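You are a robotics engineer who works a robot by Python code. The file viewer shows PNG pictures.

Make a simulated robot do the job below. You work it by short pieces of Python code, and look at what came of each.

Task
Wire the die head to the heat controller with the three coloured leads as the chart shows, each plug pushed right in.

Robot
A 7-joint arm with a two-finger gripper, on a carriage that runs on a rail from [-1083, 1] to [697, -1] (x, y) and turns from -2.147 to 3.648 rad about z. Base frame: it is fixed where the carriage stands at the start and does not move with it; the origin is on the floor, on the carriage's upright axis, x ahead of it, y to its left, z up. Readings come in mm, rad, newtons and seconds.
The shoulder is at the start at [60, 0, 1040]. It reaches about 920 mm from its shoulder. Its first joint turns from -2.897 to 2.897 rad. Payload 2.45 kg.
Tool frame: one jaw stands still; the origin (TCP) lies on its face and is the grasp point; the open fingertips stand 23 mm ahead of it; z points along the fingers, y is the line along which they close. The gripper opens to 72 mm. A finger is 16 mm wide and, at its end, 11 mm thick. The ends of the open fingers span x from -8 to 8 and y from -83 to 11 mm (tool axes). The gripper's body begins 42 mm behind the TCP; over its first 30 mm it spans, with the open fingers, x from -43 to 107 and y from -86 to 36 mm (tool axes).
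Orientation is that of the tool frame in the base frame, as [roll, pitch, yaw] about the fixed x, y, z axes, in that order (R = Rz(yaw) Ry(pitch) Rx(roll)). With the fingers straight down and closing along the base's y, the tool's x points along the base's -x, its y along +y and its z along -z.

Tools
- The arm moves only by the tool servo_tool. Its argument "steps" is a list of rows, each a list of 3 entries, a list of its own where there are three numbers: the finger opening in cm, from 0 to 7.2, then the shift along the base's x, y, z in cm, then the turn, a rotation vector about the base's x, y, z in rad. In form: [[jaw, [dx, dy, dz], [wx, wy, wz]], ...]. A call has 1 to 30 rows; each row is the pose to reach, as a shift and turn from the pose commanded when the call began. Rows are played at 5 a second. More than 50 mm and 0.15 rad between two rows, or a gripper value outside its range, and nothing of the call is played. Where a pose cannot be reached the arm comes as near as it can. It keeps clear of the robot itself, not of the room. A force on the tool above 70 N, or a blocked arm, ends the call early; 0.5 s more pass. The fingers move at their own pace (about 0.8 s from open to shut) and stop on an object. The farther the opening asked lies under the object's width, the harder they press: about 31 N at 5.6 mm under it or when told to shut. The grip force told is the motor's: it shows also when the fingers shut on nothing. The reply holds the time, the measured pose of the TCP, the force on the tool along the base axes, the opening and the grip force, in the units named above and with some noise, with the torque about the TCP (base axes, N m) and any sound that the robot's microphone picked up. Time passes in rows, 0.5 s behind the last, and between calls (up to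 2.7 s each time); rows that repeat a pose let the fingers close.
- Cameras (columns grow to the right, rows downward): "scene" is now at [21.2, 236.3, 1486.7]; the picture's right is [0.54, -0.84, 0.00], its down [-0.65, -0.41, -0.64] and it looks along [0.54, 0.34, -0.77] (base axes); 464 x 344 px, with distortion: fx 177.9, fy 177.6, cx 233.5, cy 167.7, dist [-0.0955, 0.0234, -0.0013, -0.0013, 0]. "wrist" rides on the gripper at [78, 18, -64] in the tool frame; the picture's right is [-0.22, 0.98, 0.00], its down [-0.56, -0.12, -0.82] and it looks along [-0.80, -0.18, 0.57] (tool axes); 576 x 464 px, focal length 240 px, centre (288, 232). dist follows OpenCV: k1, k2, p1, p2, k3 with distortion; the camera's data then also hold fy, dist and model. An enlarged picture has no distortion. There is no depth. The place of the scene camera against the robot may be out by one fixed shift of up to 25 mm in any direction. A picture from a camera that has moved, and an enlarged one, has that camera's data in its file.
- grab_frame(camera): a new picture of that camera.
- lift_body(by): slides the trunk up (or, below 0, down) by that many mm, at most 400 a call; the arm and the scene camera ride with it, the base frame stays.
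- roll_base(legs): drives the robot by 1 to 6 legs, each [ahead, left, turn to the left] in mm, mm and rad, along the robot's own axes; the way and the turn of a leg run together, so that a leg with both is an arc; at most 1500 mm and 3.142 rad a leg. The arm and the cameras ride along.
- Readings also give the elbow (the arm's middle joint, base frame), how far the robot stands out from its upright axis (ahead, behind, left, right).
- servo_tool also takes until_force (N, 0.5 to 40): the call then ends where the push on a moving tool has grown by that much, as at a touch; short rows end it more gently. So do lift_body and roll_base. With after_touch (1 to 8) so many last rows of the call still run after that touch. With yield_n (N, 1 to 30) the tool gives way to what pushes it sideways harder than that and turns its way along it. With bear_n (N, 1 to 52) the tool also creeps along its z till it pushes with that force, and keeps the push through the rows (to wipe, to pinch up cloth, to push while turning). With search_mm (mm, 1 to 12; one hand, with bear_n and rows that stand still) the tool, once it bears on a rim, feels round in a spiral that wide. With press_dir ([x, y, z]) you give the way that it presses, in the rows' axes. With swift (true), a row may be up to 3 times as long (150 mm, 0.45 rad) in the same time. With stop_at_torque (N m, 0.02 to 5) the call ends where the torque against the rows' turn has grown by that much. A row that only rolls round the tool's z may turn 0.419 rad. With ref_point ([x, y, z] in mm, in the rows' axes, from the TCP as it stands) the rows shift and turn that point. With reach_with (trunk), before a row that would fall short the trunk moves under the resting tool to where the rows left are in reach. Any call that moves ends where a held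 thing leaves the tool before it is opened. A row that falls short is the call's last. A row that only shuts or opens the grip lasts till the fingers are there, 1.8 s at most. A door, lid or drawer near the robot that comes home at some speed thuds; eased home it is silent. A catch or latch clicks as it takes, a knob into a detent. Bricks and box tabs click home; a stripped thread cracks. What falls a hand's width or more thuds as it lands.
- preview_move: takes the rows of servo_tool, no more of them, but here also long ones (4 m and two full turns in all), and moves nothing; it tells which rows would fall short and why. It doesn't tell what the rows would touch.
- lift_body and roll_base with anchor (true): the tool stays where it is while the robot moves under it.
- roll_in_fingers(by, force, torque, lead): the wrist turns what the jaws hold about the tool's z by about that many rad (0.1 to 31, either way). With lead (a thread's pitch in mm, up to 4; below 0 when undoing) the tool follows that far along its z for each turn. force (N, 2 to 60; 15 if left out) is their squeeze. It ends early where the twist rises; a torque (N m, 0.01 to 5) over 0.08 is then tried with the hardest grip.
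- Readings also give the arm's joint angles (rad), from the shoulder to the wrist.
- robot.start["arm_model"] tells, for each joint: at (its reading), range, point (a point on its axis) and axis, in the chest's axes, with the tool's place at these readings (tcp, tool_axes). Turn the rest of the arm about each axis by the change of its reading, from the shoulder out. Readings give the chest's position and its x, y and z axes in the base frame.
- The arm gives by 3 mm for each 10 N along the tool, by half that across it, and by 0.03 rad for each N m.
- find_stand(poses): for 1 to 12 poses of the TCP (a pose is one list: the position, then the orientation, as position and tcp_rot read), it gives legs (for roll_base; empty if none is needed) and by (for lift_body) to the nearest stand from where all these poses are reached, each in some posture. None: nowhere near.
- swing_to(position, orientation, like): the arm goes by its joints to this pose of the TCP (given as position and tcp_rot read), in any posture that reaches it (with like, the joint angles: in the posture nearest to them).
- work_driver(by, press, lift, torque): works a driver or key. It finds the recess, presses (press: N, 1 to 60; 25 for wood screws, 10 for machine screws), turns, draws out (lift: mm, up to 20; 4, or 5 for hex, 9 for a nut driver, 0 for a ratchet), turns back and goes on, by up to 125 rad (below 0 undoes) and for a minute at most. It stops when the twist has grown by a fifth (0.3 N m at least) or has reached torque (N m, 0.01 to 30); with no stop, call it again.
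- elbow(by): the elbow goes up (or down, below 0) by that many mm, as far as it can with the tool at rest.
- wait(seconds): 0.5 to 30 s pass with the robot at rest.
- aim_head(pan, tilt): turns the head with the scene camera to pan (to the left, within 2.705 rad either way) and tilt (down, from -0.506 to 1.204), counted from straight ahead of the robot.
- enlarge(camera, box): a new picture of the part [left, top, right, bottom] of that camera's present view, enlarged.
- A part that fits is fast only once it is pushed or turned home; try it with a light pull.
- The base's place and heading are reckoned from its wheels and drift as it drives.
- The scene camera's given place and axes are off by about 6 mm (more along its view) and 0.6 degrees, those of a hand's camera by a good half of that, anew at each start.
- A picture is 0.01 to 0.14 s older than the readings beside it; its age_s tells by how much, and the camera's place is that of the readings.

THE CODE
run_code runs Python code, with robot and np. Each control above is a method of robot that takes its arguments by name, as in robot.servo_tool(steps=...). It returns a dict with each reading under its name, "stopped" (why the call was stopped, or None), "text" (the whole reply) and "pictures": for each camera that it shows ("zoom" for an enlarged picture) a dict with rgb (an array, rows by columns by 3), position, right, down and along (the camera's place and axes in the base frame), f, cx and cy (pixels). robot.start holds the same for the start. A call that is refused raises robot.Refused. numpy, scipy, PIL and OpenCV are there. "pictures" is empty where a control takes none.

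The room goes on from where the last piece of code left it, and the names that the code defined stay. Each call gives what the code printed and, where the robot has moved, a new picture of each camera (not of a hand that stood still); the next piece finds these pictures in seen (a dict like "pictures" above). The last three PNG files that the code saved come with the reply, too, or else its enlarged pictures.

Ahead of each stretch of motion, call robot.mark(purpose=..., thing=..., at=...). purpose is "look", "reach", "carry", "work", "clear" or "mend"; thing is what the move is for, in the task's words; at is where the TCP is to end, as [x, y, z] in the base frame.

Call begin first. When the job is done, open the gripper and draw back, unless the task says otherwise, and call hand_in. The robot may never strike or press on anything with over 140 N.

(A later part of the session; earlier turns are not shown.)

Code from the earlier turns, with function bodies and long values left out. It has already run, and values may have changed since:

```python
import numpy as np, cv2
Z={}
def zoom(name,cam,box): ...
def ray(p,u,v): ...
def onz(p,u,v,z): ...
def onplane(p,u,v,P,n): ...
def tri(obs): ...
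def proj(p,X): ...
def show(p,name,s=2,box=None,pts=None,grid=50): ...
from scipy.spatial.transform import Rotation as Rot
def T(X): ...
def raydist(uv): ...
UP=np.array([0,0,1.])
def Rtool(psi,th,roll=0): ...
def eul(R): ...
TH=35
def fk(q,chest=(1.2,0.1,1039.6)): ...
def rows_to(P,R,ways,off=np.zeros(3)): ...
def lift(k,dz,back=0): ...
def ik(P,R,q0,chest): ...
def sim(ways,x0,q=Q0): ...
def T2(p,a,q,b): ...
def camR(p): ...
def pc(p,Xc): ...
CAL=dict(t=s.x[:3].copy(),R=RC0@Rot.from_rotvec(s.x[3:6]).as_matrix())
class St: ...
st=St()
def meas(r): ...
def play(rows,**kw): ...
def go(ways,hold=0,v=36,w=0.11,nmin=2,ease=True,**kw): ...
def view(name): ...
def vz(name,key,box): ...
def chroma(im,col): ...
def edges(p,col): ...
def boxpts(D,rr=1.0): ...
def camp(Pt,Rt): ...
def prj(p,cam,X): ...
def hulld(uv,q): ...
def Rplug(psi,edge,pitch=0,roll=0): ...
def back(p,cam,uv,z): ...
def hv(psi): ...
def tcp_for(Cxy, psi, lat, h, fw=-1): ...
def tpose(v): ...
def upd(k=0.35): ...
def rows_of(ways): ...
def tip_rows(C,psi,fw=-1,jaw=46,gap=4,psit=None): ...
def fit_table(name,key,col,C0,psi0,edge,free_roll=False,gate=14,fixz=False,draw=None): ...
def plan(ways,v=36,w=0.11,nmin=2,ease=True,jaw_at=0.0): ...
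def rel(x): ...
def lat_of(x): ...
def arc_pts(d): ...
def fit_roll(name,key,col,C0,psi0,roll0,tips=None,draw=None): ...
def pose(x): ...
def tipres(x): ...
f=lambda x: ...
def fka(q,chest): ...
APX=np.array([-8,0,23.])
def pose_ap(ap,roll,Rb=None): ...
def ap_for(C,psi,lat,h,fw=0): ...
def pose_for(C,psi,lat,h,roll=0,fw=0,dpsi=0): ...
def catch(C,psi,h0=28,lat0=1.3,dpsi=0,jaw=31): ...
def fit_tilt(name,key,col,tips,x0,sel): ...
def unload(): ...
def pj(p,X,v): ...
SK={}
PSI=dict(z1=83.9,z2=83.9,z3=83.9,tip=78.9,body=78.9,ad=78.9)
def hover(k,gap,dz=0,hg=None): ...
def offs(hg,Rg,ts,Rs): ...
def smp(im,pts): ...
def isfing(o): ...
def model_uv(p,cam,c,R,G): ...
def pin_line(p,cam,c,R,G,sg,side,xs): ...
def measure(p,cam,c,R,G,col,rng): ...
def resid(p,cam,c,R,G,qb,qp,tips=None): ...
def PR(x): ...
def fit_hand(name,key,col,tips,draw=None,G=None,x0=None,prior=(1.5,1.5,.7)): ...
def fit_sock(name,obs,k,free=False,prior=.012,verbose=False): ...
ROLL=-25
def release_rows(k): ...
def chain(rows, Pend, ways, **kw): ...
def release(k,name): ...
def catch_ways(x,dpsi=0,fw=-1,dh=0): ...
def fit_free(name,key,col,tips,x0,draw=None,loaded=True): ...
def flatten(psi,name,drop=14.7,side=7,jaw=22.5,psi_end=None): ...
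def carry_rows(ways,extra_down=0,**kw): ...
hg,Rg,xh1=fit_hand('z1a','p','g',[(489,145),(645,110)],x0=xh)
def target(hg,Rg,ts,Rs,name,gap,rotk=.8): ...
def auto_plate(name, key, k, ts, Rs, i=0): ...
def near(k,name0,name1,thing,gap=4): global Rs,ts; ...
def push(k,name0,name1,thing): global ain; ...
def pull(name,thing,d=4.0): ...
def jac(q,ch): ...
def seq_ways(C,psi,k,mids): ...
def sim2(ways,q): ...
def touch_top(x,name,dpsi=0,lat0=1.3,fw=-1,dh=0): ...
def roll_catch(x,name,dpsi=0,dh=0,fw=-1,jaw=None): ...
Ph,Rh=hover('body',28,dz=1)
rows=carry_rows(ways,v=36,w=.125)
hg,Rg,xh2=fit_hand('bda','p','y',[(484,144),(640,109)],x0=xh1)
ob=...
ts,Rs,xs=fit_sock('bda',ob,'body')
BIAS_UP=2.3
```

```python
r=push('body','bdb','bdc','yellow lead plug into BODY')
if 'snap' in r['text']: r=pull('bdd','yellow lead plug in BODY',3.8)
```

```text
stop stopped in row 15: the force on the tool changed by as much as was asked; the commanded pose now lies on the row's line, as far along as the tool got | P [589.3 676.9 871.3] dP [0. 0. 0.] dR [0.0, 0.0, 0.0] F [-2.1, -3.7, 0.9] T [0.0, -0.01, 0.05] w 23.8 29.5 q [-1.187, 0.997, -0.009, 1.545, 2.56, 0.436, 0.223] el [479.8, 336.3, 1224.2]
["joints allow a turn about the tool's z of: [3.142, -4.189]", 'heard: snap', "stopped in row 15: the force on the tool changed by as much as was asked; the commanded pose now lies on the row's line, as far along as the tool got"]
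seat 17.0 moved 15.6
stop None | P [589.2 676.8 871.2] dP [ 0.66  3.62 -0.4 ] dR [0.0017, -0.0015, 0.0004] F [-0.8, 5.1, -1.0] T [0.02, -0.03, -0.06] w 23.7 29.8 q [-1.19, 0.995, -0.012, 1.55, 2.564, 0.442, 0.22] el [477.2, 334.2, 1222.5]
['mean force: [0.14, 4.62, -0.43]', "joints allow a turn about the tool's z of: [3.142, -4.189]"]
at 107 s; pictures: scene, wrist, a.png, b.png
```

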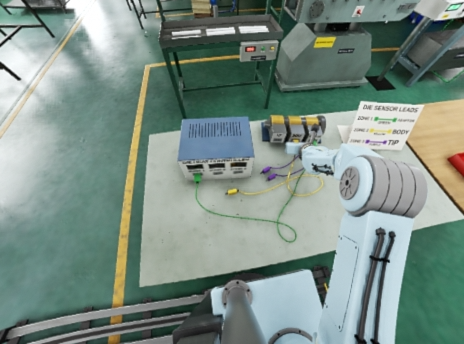

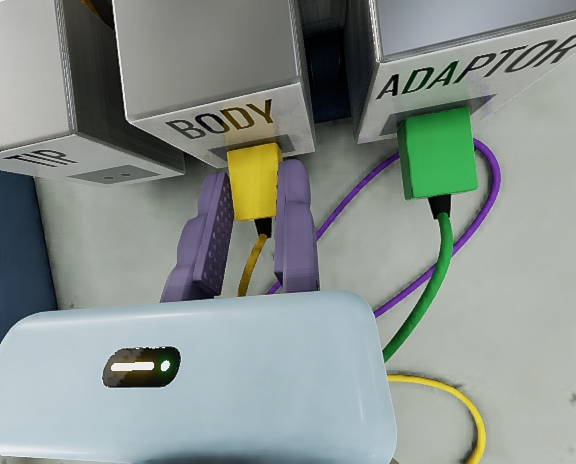

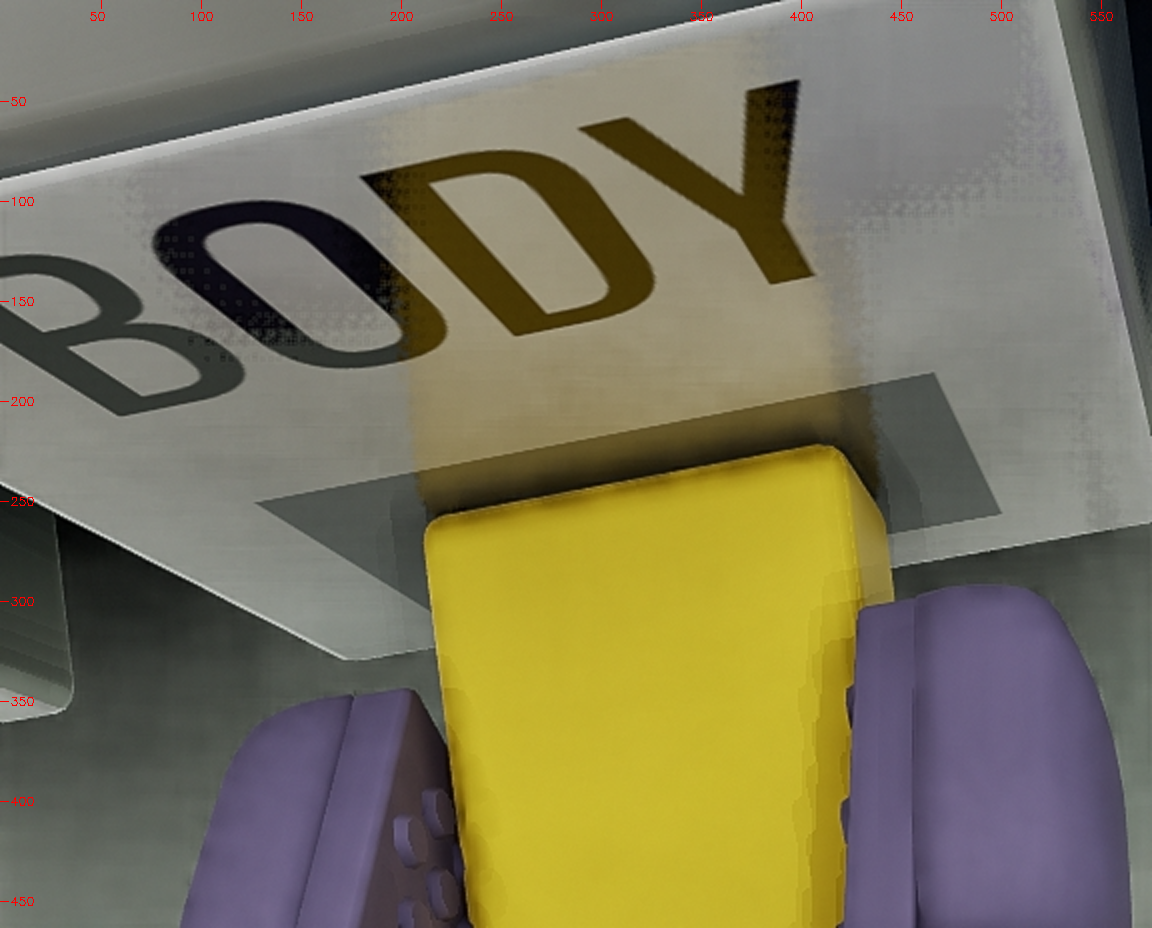

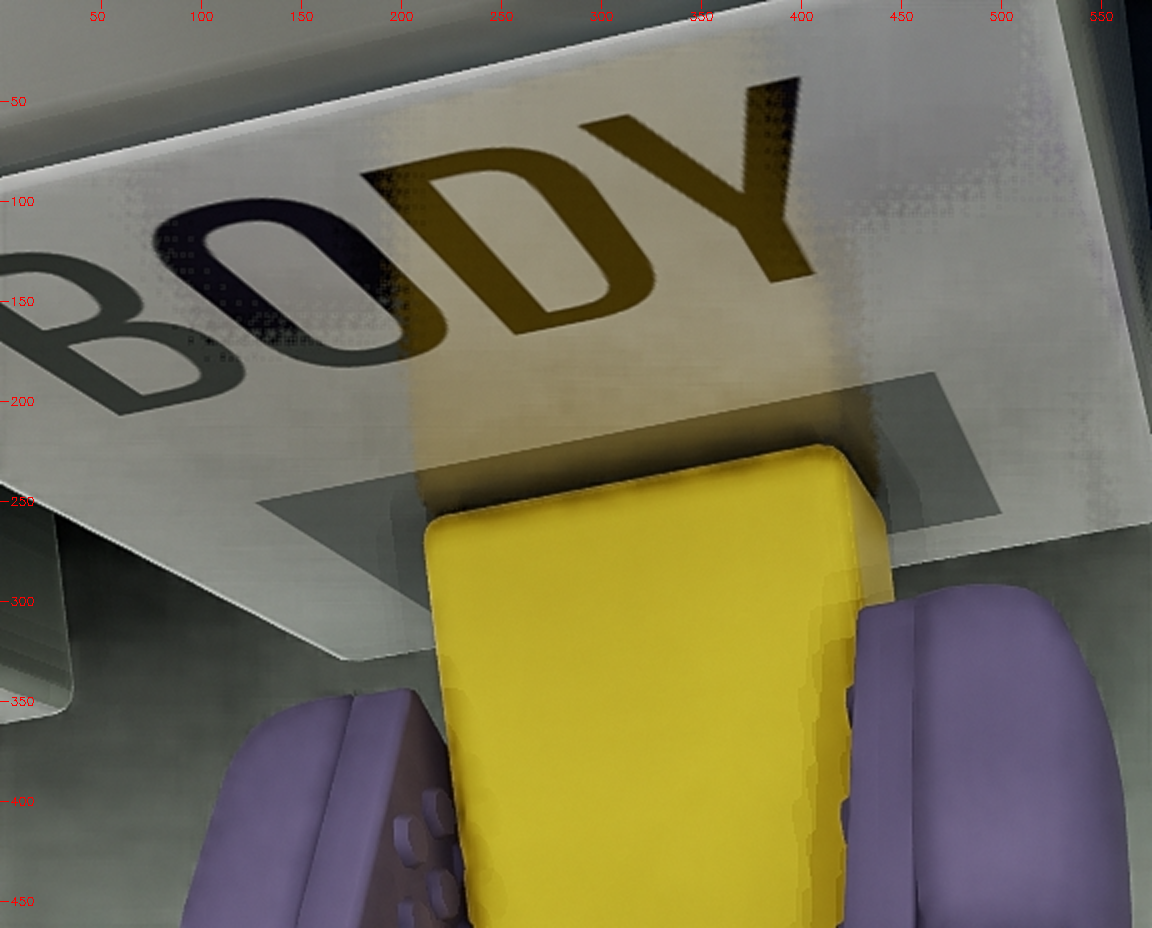

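```python
release('body','yellow lead plug in BODY')
an=np.linspace(0,2*np.pi,24,endpoint=False)
def gridbox(x,y,z,n=4): return np.array([[a,b,c] for a in np.linspace(*x,n) for b in np.linspace(*y,n*2) for c in np.linspace(*z,n)])
HP={'fingers':np.r_[gridbox((-8,8),(0,12),(-5,23)),gridbox((-9,9),(0,17),(-42,-5)),gridbox((-8,8),(-46,-28),(-42,23))],
 'body':gridbox((-20,20),(-86,28),(-72,-42)),
 'flange':np.r_[np.array([[37*np.cos(t),37*np.sin(t),z] for t in an for z in (-70,-90,-110,-130,-150)]),gridbox((-45,-30),(-15,15),(-95,-66))],
 'wrist':np.array([[0,0,-181]])+60*np.array([[np.cos(t)*np.cos(u),np.sin(t)*np.cos(u),np.sin(u)] for t in an for u in np.linspace(-1.4,1.4,9)]),
 'camera':np.array([[a,b,c] for a in(-16,0,16) for b in(-16,0,16) for c in(-30,-14,3)])@CAL['R'].T+CAL['t']}
def obox(o,psi,xr,yr,zr): return (np.array(o),psi,np.array([xr,yr,zr],float))
OB={'ctl':obox([*SK['z2'][:2],0],83.7,(0,210),(-132,132),(800,958)),'die':obox([*SK['body'][:2],0],78.5,(0,150),(-116,116),(830,905)),'dieplate':obox([*SK['body'][:2],0],78.5,(22,160),(-150,135),(800,815))}
def plugbox(k): OB['plug_'+k]=obox([*SK[k][:2],0],PSI[k],(-46,0),(-12.5,12.5),(849.5,863))
for k_ in ('ad','body','z1'): plugbox(k_)
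def clear(P,R,extra=None):
    best=(1e9,)
    for nm,X in HP.items():
        Xw=X@R.T+P
        for on,(o,ps,b) in OB.items():
            L_=(Xw-o)@Rplug(ps,False);dd=np.maximum(b[:,0]-L_,L_-b[:,1]);d_=np.where((dd<0).all(1),dd.max(1),np.linalg.norm(np.maximum(dd,0),axis=1)).min()
            if d_<best[0]:best=(round(float(d_),1),nm,on)
    return best
def clear_rows(rows): return [clear(st.P+np.array(r_[1])*10,Rot.from_rotvec(r_[2]).as_matrix()@st.R) for r_ in rows]
C=np.array([269.5,535.]);psi=184.4
for l,h,ro,dp,fw in [(1.3,42,-25,0,-22),(1.3,23,-25,0,0),(16.8,15,-25,0,0),(12,8,-12,0,0),(5,1,0,0,0),(10,1,0,-8,0),(16.8,1,0,-12,0),(5,1,0,-8,0)]:
    print(l,h,ro,dp,clear(*pose_for(C,psi,l,h,ro,fw,dp)))
zoom('sg','scene',[205,110,365,270]);show(Z['sg'],'b')
```

```text
stop None | P [576.7 639.5 931.8] dP [-0.35  2.76  0.2 ] dR [0.002, -0.0004, -0.008] F [-0.2, -0.1, -0.2] T [-0.03, 0.0, 0.03] w 35.5 0.1 q [-1.196, 0.817, -0.026, 1.73, 2.562, 0.447, 0.229] el [463.3, 301.8, 1285.2]
["joints allow a turn about the tool's z of: [3.142, -4.014]"]
1.3 42 -25 0 (34.8, 'body', 'ctl')
1.3 23 -25 0 (38.4, 'flange', 'ctl')
16.8 15 -25 0 (23.1, 'flange', 'ctl')
12 8 -12 0 (15.0, 'flange', 'ctl')
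5 1 0 0 (7.3, 'flange', 'ctl')
10 1 0 -8 (11.0, 'camera', 'ctl')
16.8 1 0 -12 (5.1, 'camera', 'ctl')
5 1 0 -8 (15.9, 'camera', 'ctl')
at 109 s; pictures: scene, wrist, b.png
```

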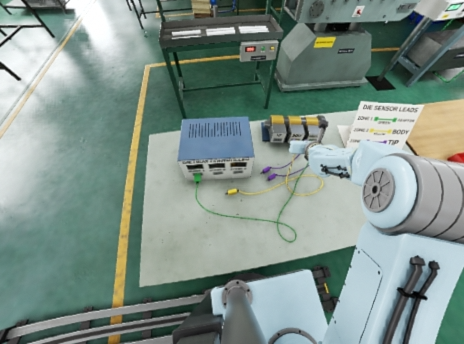

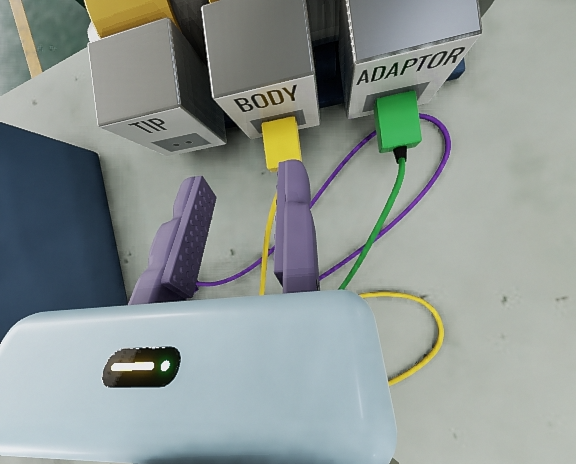

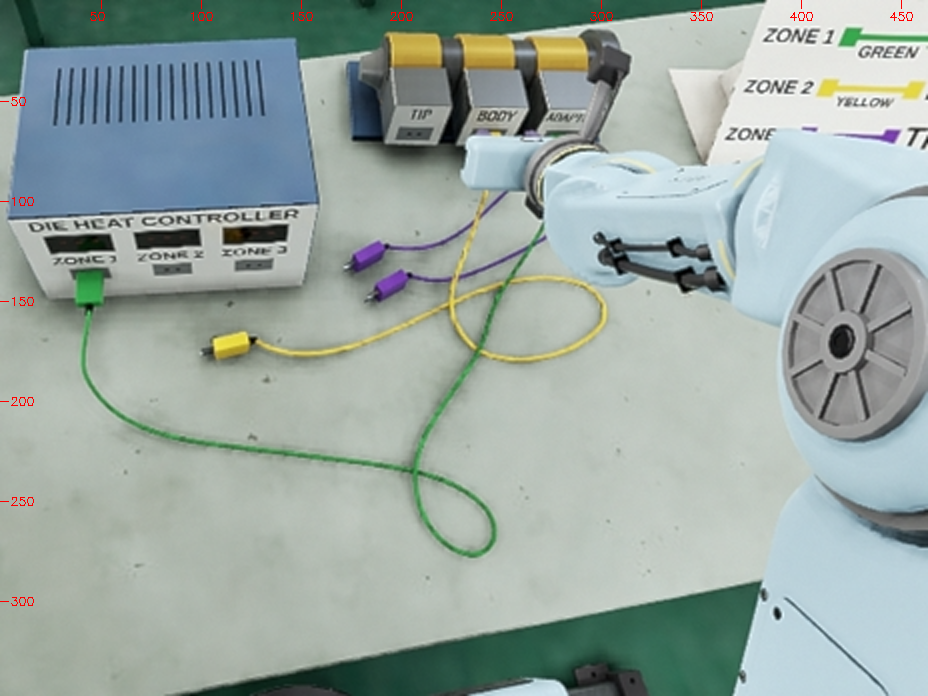

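```python
Ph,Rh=pose_for(C,psi,1.3,42,ROLL,-22)
ways=[([455,550,940],Rtool(125,TH,-8),28),([345,525,900],Rtool(174,TH,-22),28),(Ph,Rh,28,22)]
rows=plan(ways,v=40,w=.13);print(len(rows),robot.preview_move(steps=rows)['text'],min(clear_rows(rows)))
robot.mark(purpose='reach',thing='second yellow lead plug',at=list(map(float,Ph)))
play(rows);upd(.5);view('y1b');vz('y1b','g',[215,70,345,215]);x=fit_table('y1b','g','y',C,psi,True,draw='a');rel(x)
```

```text
19 every row is in reach (34.8, 'body', 'ctl')
stop None | P [307.6 531.6 859.2] dP [ 1.41  0.84 -1.7 ] dR [-0.0051, -0.0056, 0.0009] F [-0.2, -0.6, 0.8] T [0.02, -0.02, 0.01] w 28.0 0.1 q [-1.04, 1.005, 0.435, 1.798, 0.799, 0.911, -0.152] el [513.4, 319.1, 1219.2]
["joints allow a turn about the tool's z of: [3.665, -4.363]"]
fit [268.32 533.13 802.28 184.35   0.  ] n 211 med 0.28
apex [292.09 538.35 842.09] lat 3.41 fw -24.09 h 39.81
at 113 s; pictures: scene, wrist, a.png
```

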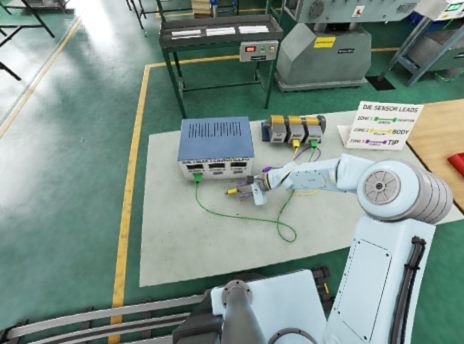

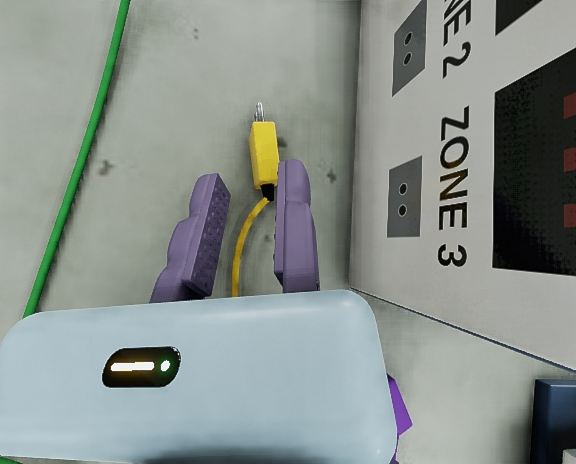

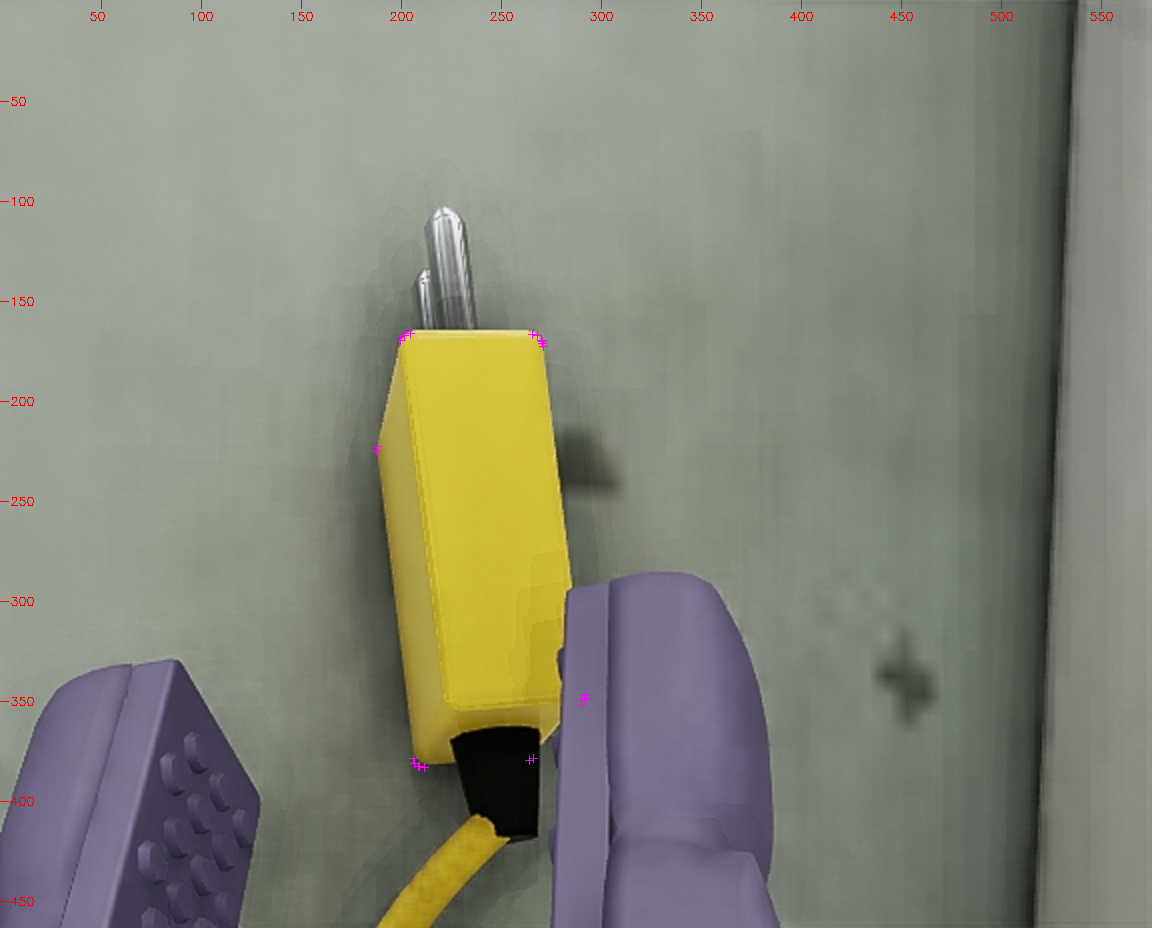

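```python
JW=28
def meanF(r):
    for l in r['text'].split('\n'):
        if l.startswith('mean force'): return np.array(eval(l.split(':')[1]))
    return np.array(r['wrist_force'])
def grab_edge(x,col,tag,name,dh=0,dpsi=0):
    r=touch_top(x,name,dpsi=dpsi,dh=dh);F=meanF(r)[2];view(tag+'c');vz(tag+'c','g',[215,90,345,235]);xb=fit_table(tag+'c','g',col,x[:2],x[3],True,draw='b');rel(xb)
    if 1<F<8 and -0.5<lat_of(xb)<3.2:
        r=roll_catch(xb,name,dpsi=dpsi,dh=dh+(F-3)*.25,jaw=28);view(tag+'d');show(vz(tag+'d','g',[200,100,330,245]),'a')
    else: print('not rolled')
    return xb
xb=grab_edge(x,'y','y1','second yellow lead plug',dh=.4)
```

```text
stop None | P [283.2 527.8 842.5] dP [-0.87  0.54 -0.2 ] dR [-0.002, 0.0051, -0.0019] F [0.6, 0.3, 2.4] T [0.02, 0.03, -0.02] w 27.6 0.0 q [-1.058, 1.045, 0.464, 1.819, 0.873, 0.843, -0.194] el [507.7, 331.7, 1206.4]
['mean force: [-0.19, 0.4, 2.4]', "joints allow a turn about the tool's z of: [3.665, -4.538]"]
fit [269.27 532.96 801.61 184.24   0.  ] n 169 med 0.16
apex [269.22 534.5  824.8 ] lat 1.54 fw -0.06 h 23.19
stop None | P [284.8 543.3 833.8] dP [ 0.94  0.83 -0.05] dR [-0.0009, 0.0035, 0.0041] F [1.0, -2.0, -0.4] T [-0.01, 0.02, -0.01] w 26.5 18.3 q [-1.082, 1.077, 0.45, 1.754, 0.845, 0.86, -0.166] el [503.4, 337.1, 1197.1]
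["joints allow a turn about the tool's z of: [3.665, -4.363]"]
at 118 s; pictures: scene, wrist, b.png, a.png
```

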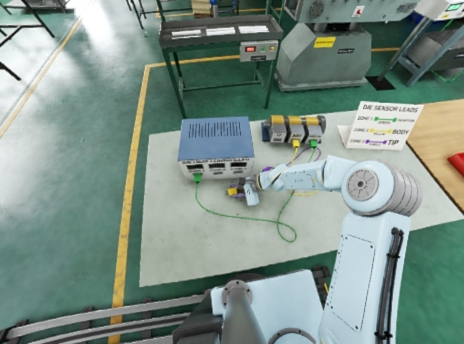

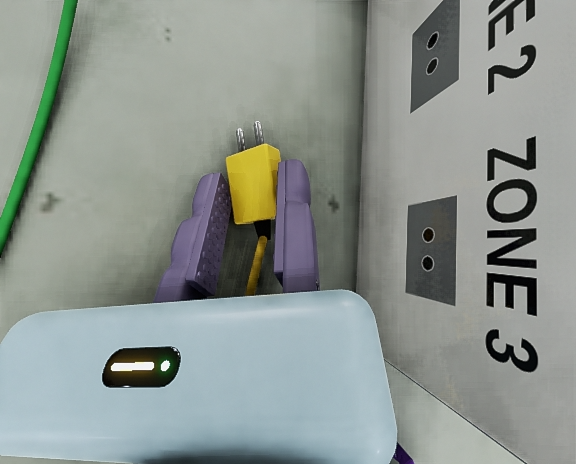

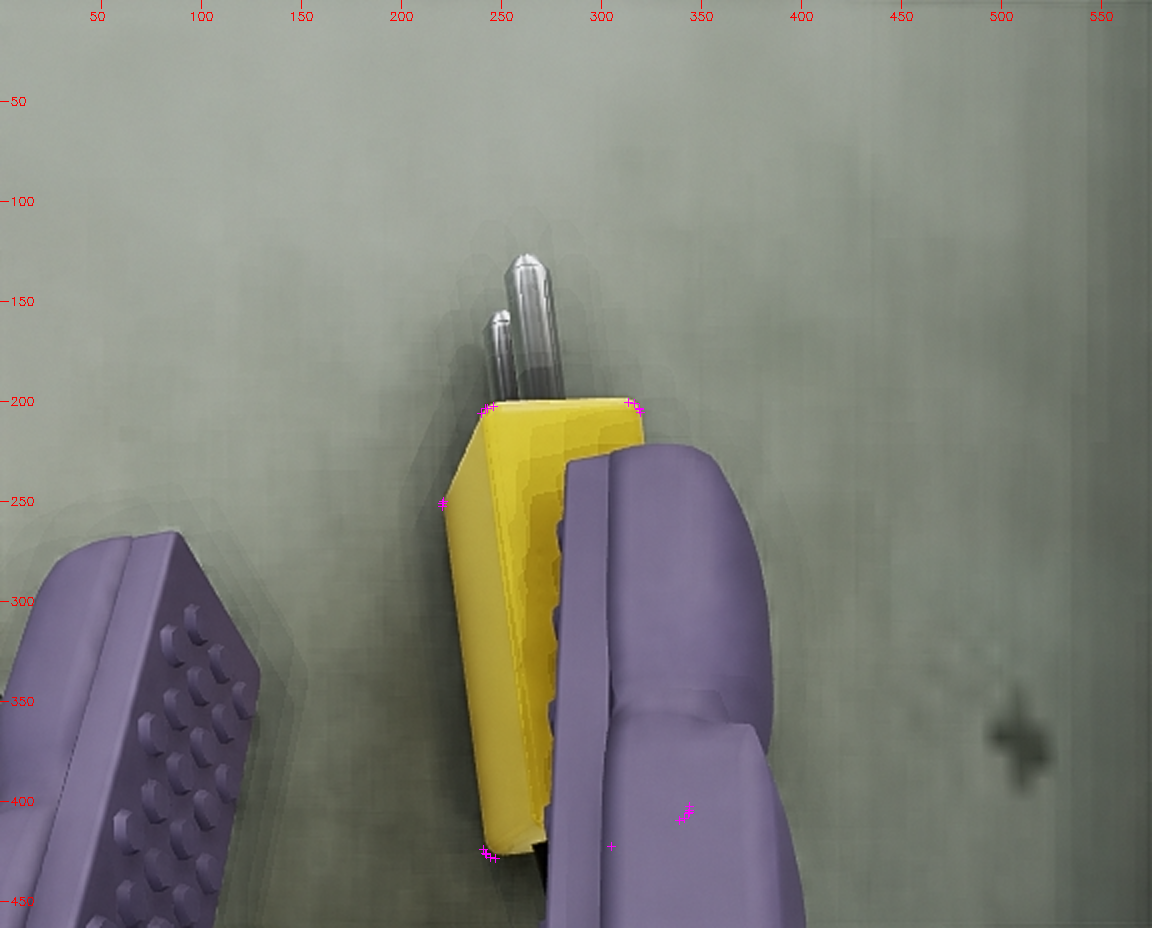

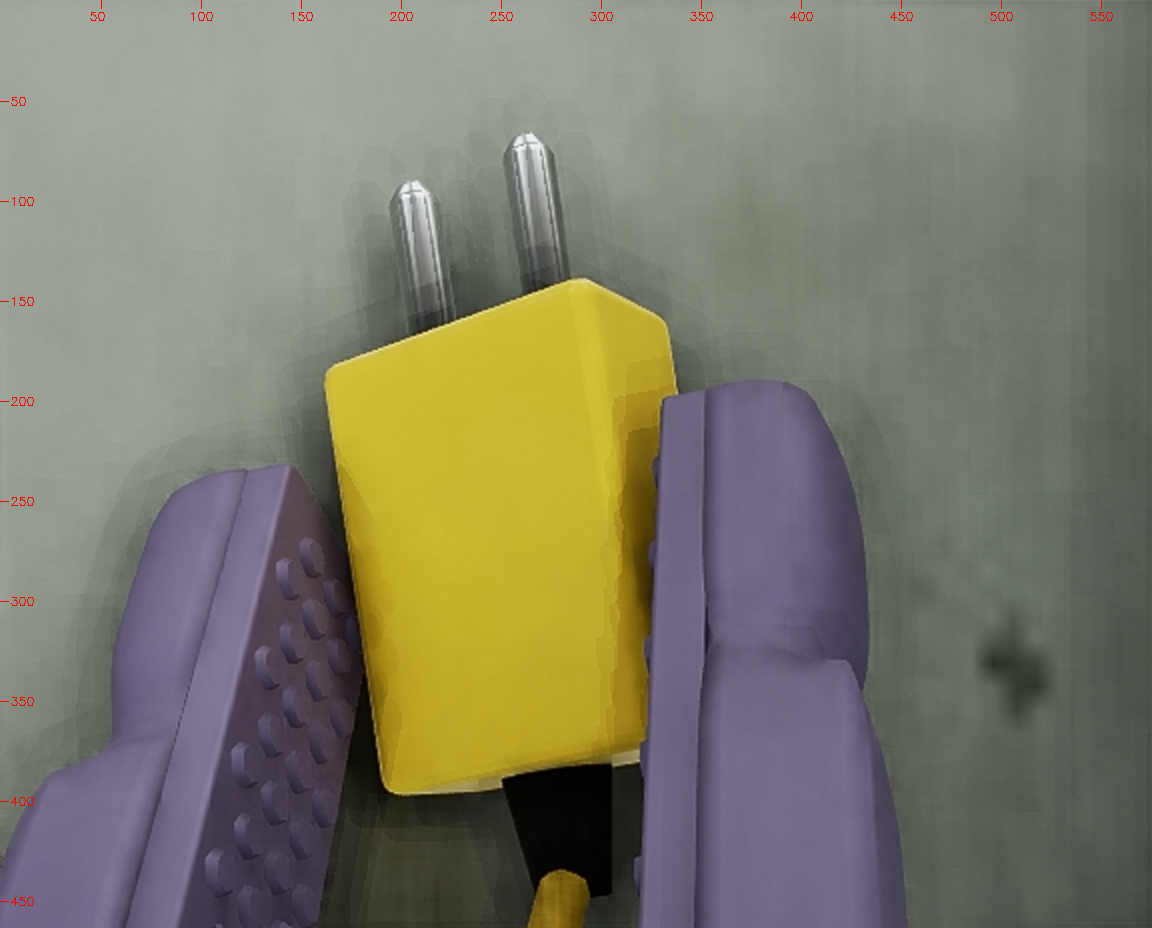

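```python
def flatten(psi,name,drop=14.7,side=7,jaw=22.5,psi_end=None,minclear=8):
    ap0=st.P+st.R@APX;lat_=Rtool(psi,TH)[:,1];Rb=st.R.copy();Re=Rtool(psi if psi_end is None else psi_end,TH);rv=Rot.from_matrix(Re@Rb.T).as_rotvec();ways=[]
    for s_ in (.1,.25,.42,.6,.77,.9,1,1):
        R_=Rot.from_rotvec(rv*s_).as_matrix()@Rb;ways.append((ap0+lat_*side*np.sin(s_*np.pi/2)-UP*drop*s_-R_@APX,R_,jaw))
    c_=min(clear_rows(rows_of(ways)));print(c_);assert c_[0]>minclear
    robot.mark(purpose='work',thing=name+', pressed flat so its pins match the socket',at=list(map(float,ways[-1][0])))
    return play(rows_of(ways))
r=flatten(xb[3],'second yellow lead plug',drop=14.8,side=-15,psi_end=xb[3]-4);view('y1e');show(vz('y1e','p',[205,105,300,230]),'a')
Ph,Rh=hover('z2',28,dz=1)
ways=[(st.P+UP*26-st.R[:,1]*4,st.R,10,14),([268,515,872],Rtool(160,TH),10),([240,508,878],Rtool(115,TH),10),(Ph,Rh,10,20)]
rows=carry_rows(ways,v=36,w=.125);print(len(rows),Ph,robot.preview_move(steps=rows[:30])['text'],min(clear_rows(rows)))
```

```text
(18.9, 'flange', 'ctl')
stop None | P [285.4 534.  822. ] dP [ 1.01 -0.84  1.1 ] dR [0.002, 0.0021, 0.0005] F [0.0, 1.3, 4.8] T [0.01, 0.13, -0.04] w 24.1 11.9 q [-1.23, 1.066, 0.258, 1.658, 0.656, 1.093, 0.298] el [460.7, 355.2, 1195.9]
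["joints allow a turn about the tool's z of: [3.142, -4.712]"]
20 [227.27 529.42 870.39] every row is in reach (18.9, 'flange', 'ctl')
at 119 s; pictures: scene, wrist, a.png
```

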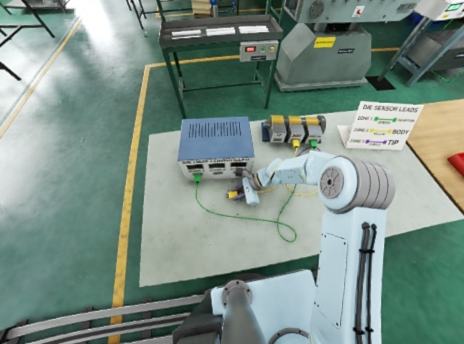

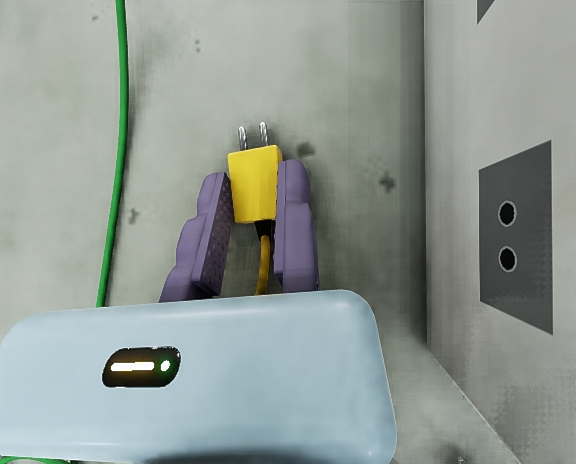

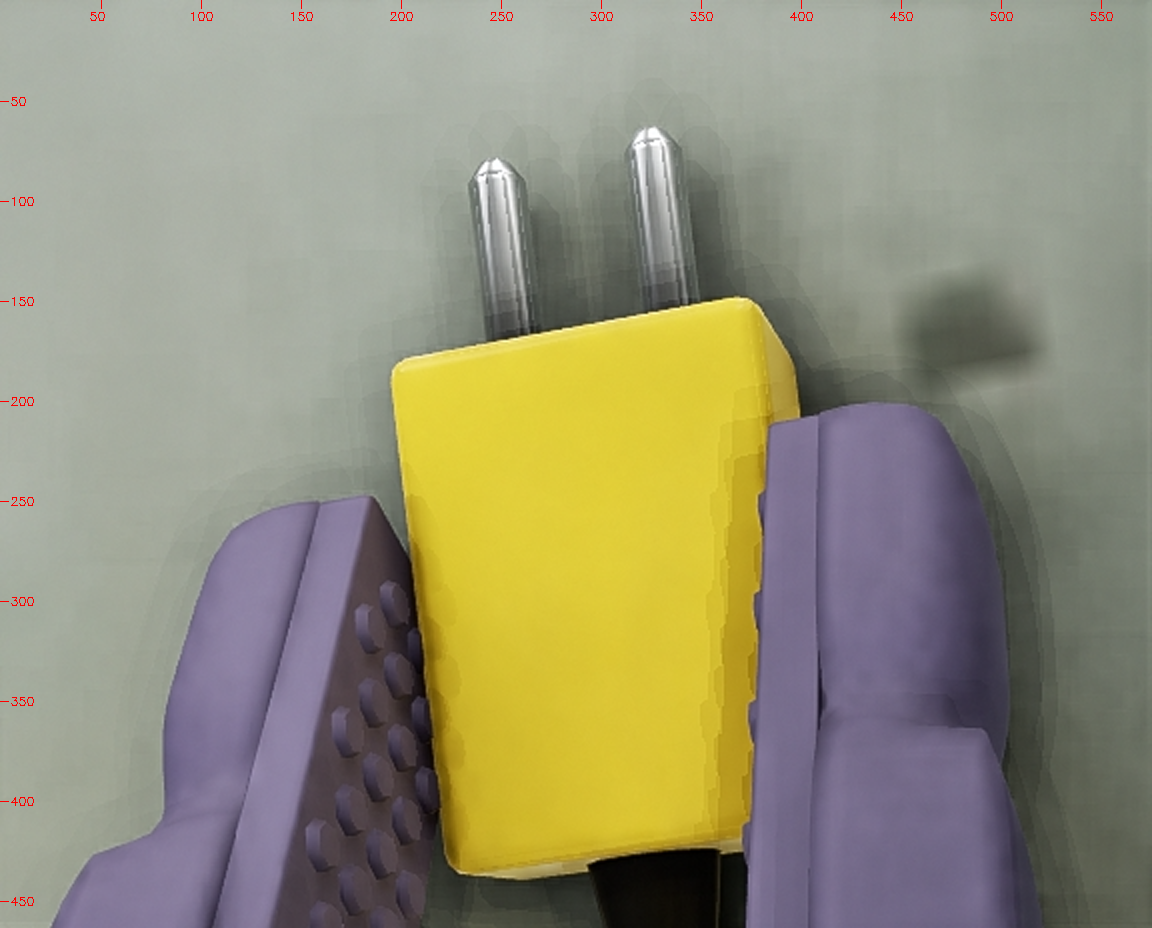

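```python
robot.mark(purpose='carry',thing='yellow lead plug to ZONE 2',at=list(map(float,Ph)))
play(rows); upd(.7); view('z2a')
vz('z2a','s',[190,30,290,120]); vz('z2a','p',[205,105,300,230])
import inspect
print([k for k in Z.keys() if 'z2a' in str(k)])
```

```text
stop None | P [228.6 528.9 868.8] dP [ 1.33 -0.52 -1.59] dR [0.0042, 0.001, 0.0043] F [0.3, -0.5, -1.0] T [-0.02, 0.04, 0.0] w 23.4 29.6 q [-0.988, 1.602, 1.405, 2.196, 1.159, -1.997, 2.417] el [535.5, 357.6, 1015.8]
["joints allow a turn about the tool's z of: [0.873, -5.934]"]
['z2as', 'z2ap']
at 125 s; pictures: scene, wrist, 269_zoom.png, 270_zoom.png
```

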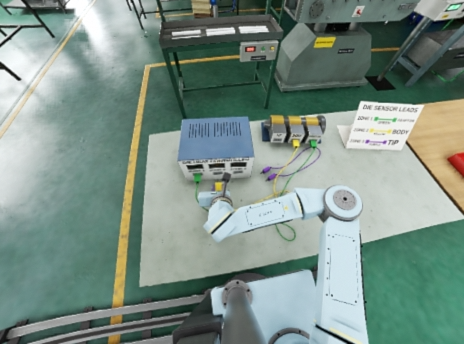

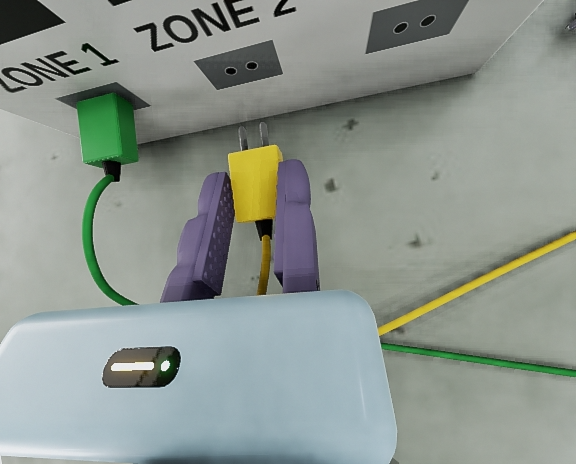

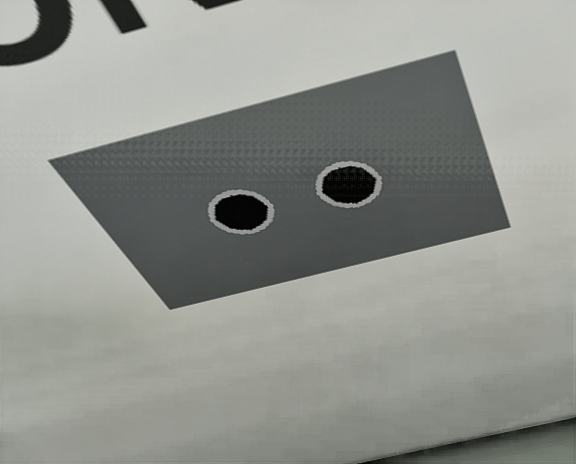

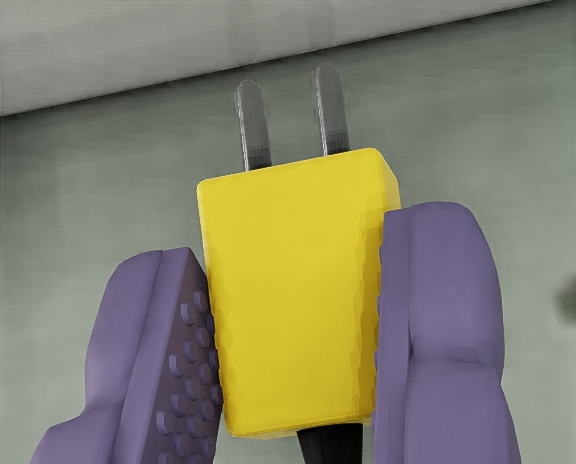

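```python
hg,Rg,xh4=fit_hand('z2a','p','y',[(494,164),(651,131)],x0=xh1,draw='a')
ob=[('s',0,'TL',(96,320)),('s',0,'TR',(911,100)),('s',0,'BR',(1021,454)),('s',0,'BL',(340,619)),('s',0,'a',(482,424)),('s',0,'b',(698,368))]
ts,Rs,xs=fit_sock('z2a',ob,'z2',verbose=True);offs(hg,Rg,ts,Rs)
print(BIAS_UP)
```

```text
hand [ -2.79 -11.51  19.84  -3.05  -1.52  -0.71] 129 54 med 0.53 tip [ 15.82 -11.15  44.94] tipres [-0.11 -3.23 -0.49 -4.61]
sock tool [ 31.7  -13.48  70.13] rot deg [-0.08 -0.26 -0.15] [38.5  23.65 81.    0.2 ] world [222.81 605.74 855.3 ] maxres 1.7
[[-0.21 -0.21 -0.09 -0.28  0.7   0.11]
 [ 0.19 -0.04  0.13  0.06 -0.5   0.17]]
tip in socket frame (in, left, up) [-29.7   -2.53   1.46] rot deg [-2.89 -1.46 -0.34]
2.3
at 125 s; pictures: a.png
```

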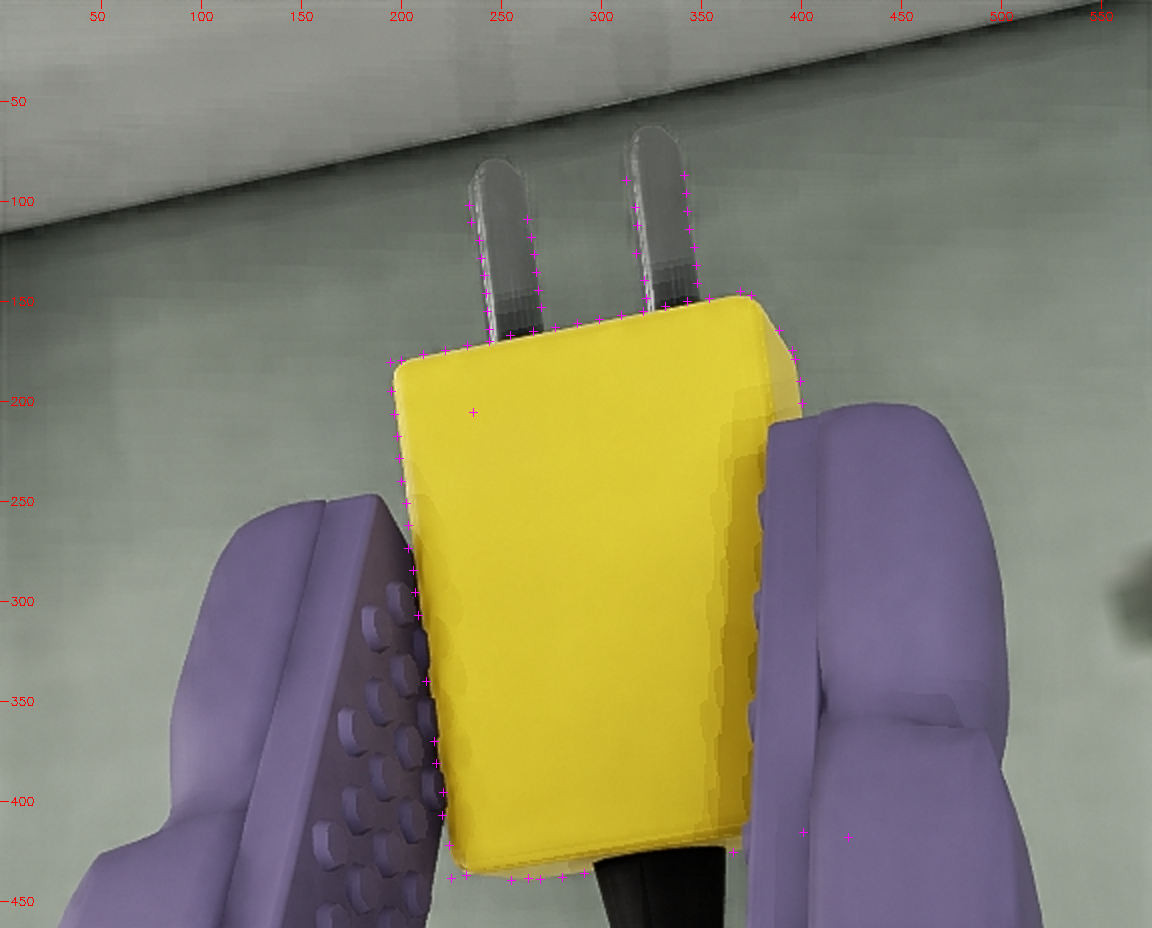

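```python
near('z2','z2a','z2b','yellow lead plug to ZONE 2')
```

```text
stop None | P [228.2 556.2 871.4] dP [-0.95  1.23  1.  ] dR [-0.0013, -0.0004, 0.0018] F [-0.2, -1.0, 0.7] T [0.0, -0.04, -0.02] w 23.4 29.7 q [-0.99, 1.6, 1.428, 2.114, 1.127, -1.899, 2.318] el [537.5, 361.0, 1012.1]
["joints allow a turn about the tool's z of: [0.873, -5.76]"]
sock tool [ 15.71 -11.37  48.77] rot deg [-0.05 -0.28  0.01] [38.5  23.65 81.    0.2 ] world [222.62 604.79 855.21] maxres 1.0
tip in socket frame (in, left, up) [-3.03 -0.28  2.31] rot deg [-2.4  -1.   -0.22]
at 126 s; pictures: scene, wrist, a.png
```

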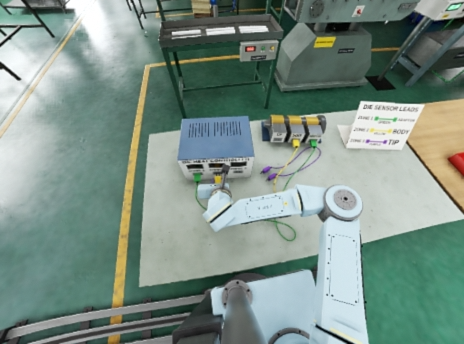

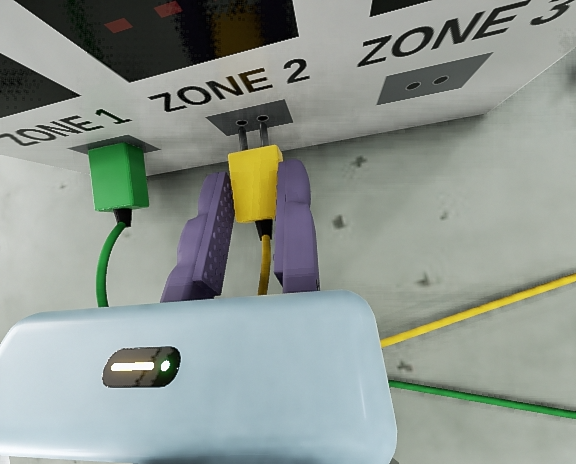

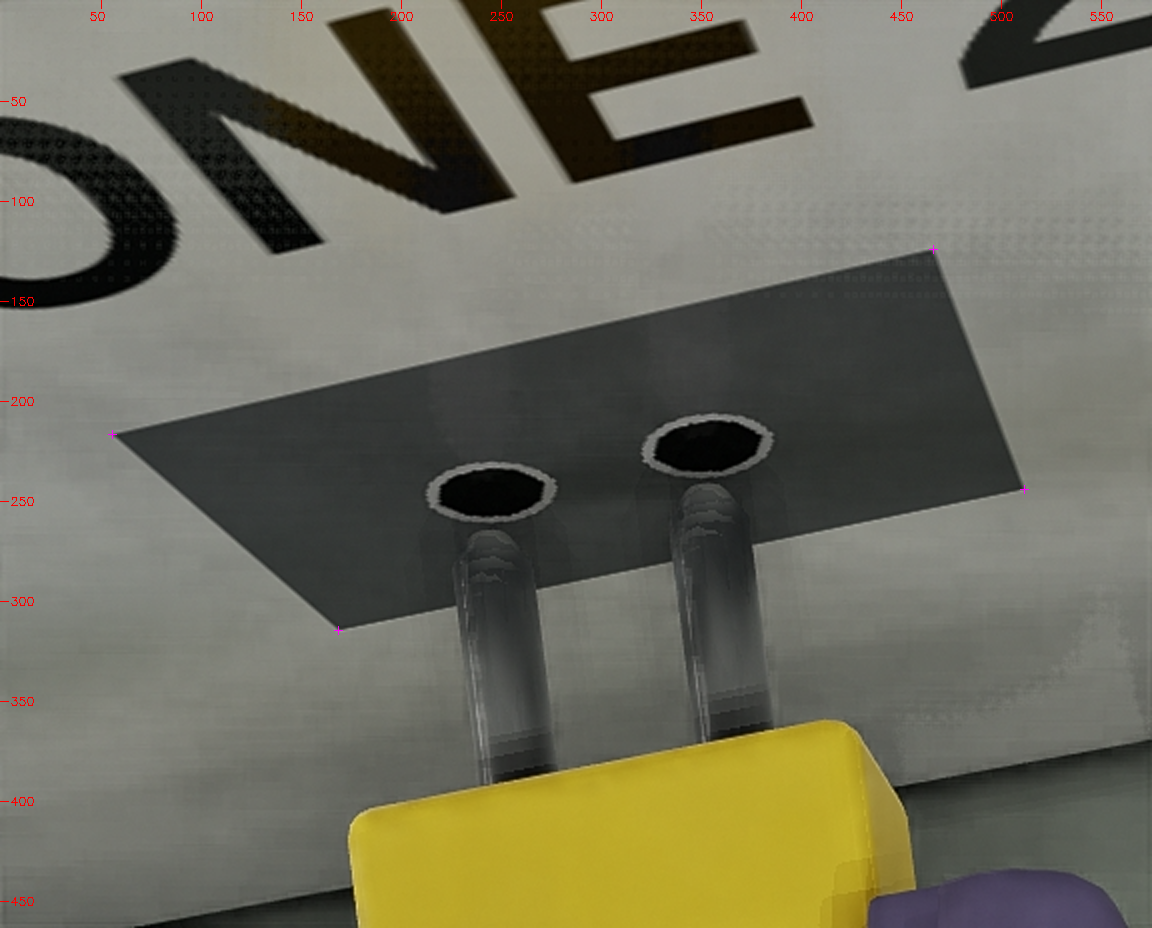

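```python
r=push('z2','z2b','z2c','yellow lead plug into ZONE 2')
```

```text
stop stopped in row 15: the force on the tool changed by as much as was asked; the commanded pose now lies on the row's line, as far along as the tool got | P [230.5 571.9 870.9] dP [0. 0. 0.] dR [0.0, 0.0, 0.0] F [-0.3, -3.0, 0.7] T [0.08, -0.07, 0.0] w 23.4 29.5 q [-0.991, 1.592, 1.435, 2.063, 1.114, -1.838, 2.258] el [532.9, 358.0, 1016.9]
["joints allow a turn about the tool's z of: [1.047, -5.76]", 'heard: snap', "stopped in row 15: the force on the tool changed by as much as was asked; the commanded pose now lies on the row's line, as far along as the tool got"]
seat 16.6 moved 15.9
at 130 s; pictures: scene, wrist, a.png
```

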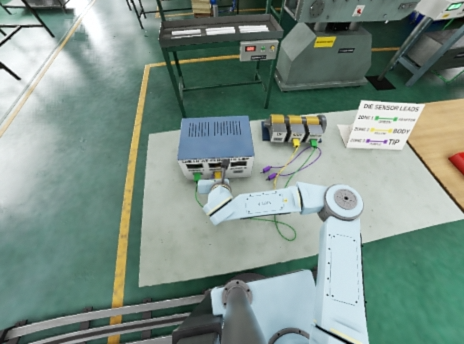

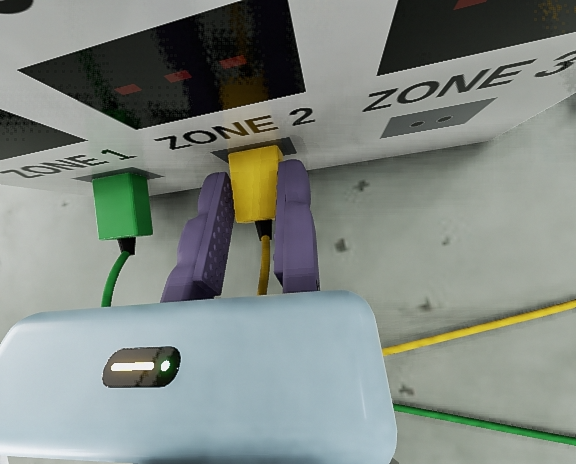

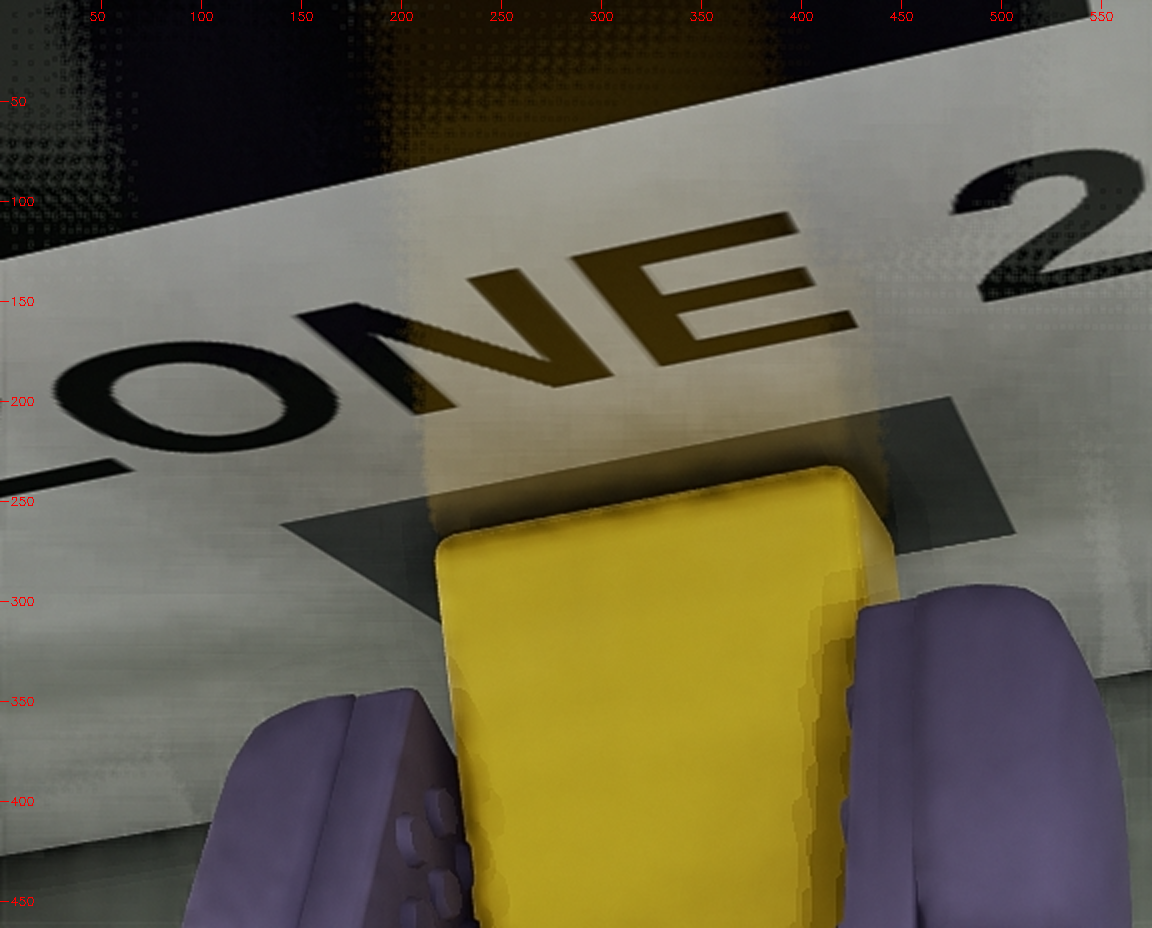

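```python
r=pull('z2d','yellow lead plug in ZONE 2',3.8)
```

```text
stop None | P [230.2 571.7 870.6] dP [ 0.12  3.58 -0.6 ] dR [0.0068, -0.0025, -0.0095] F [-1.3, 6.3, -0.6] T [0.09, -0.04, -0.04] w 23.4 29.7 q [-0.993, 1.592, 1.429, 2.066, 1.11, -1.85, 2.272] el [536.1, 360.1, 1018.9]
['mean force: [-0.68, 6.64, 0.01]', "joints allow a turn about the tool's z of: [1.047, -5.76]"]
at 131 s; pictures: scene, wrist, b.png
```

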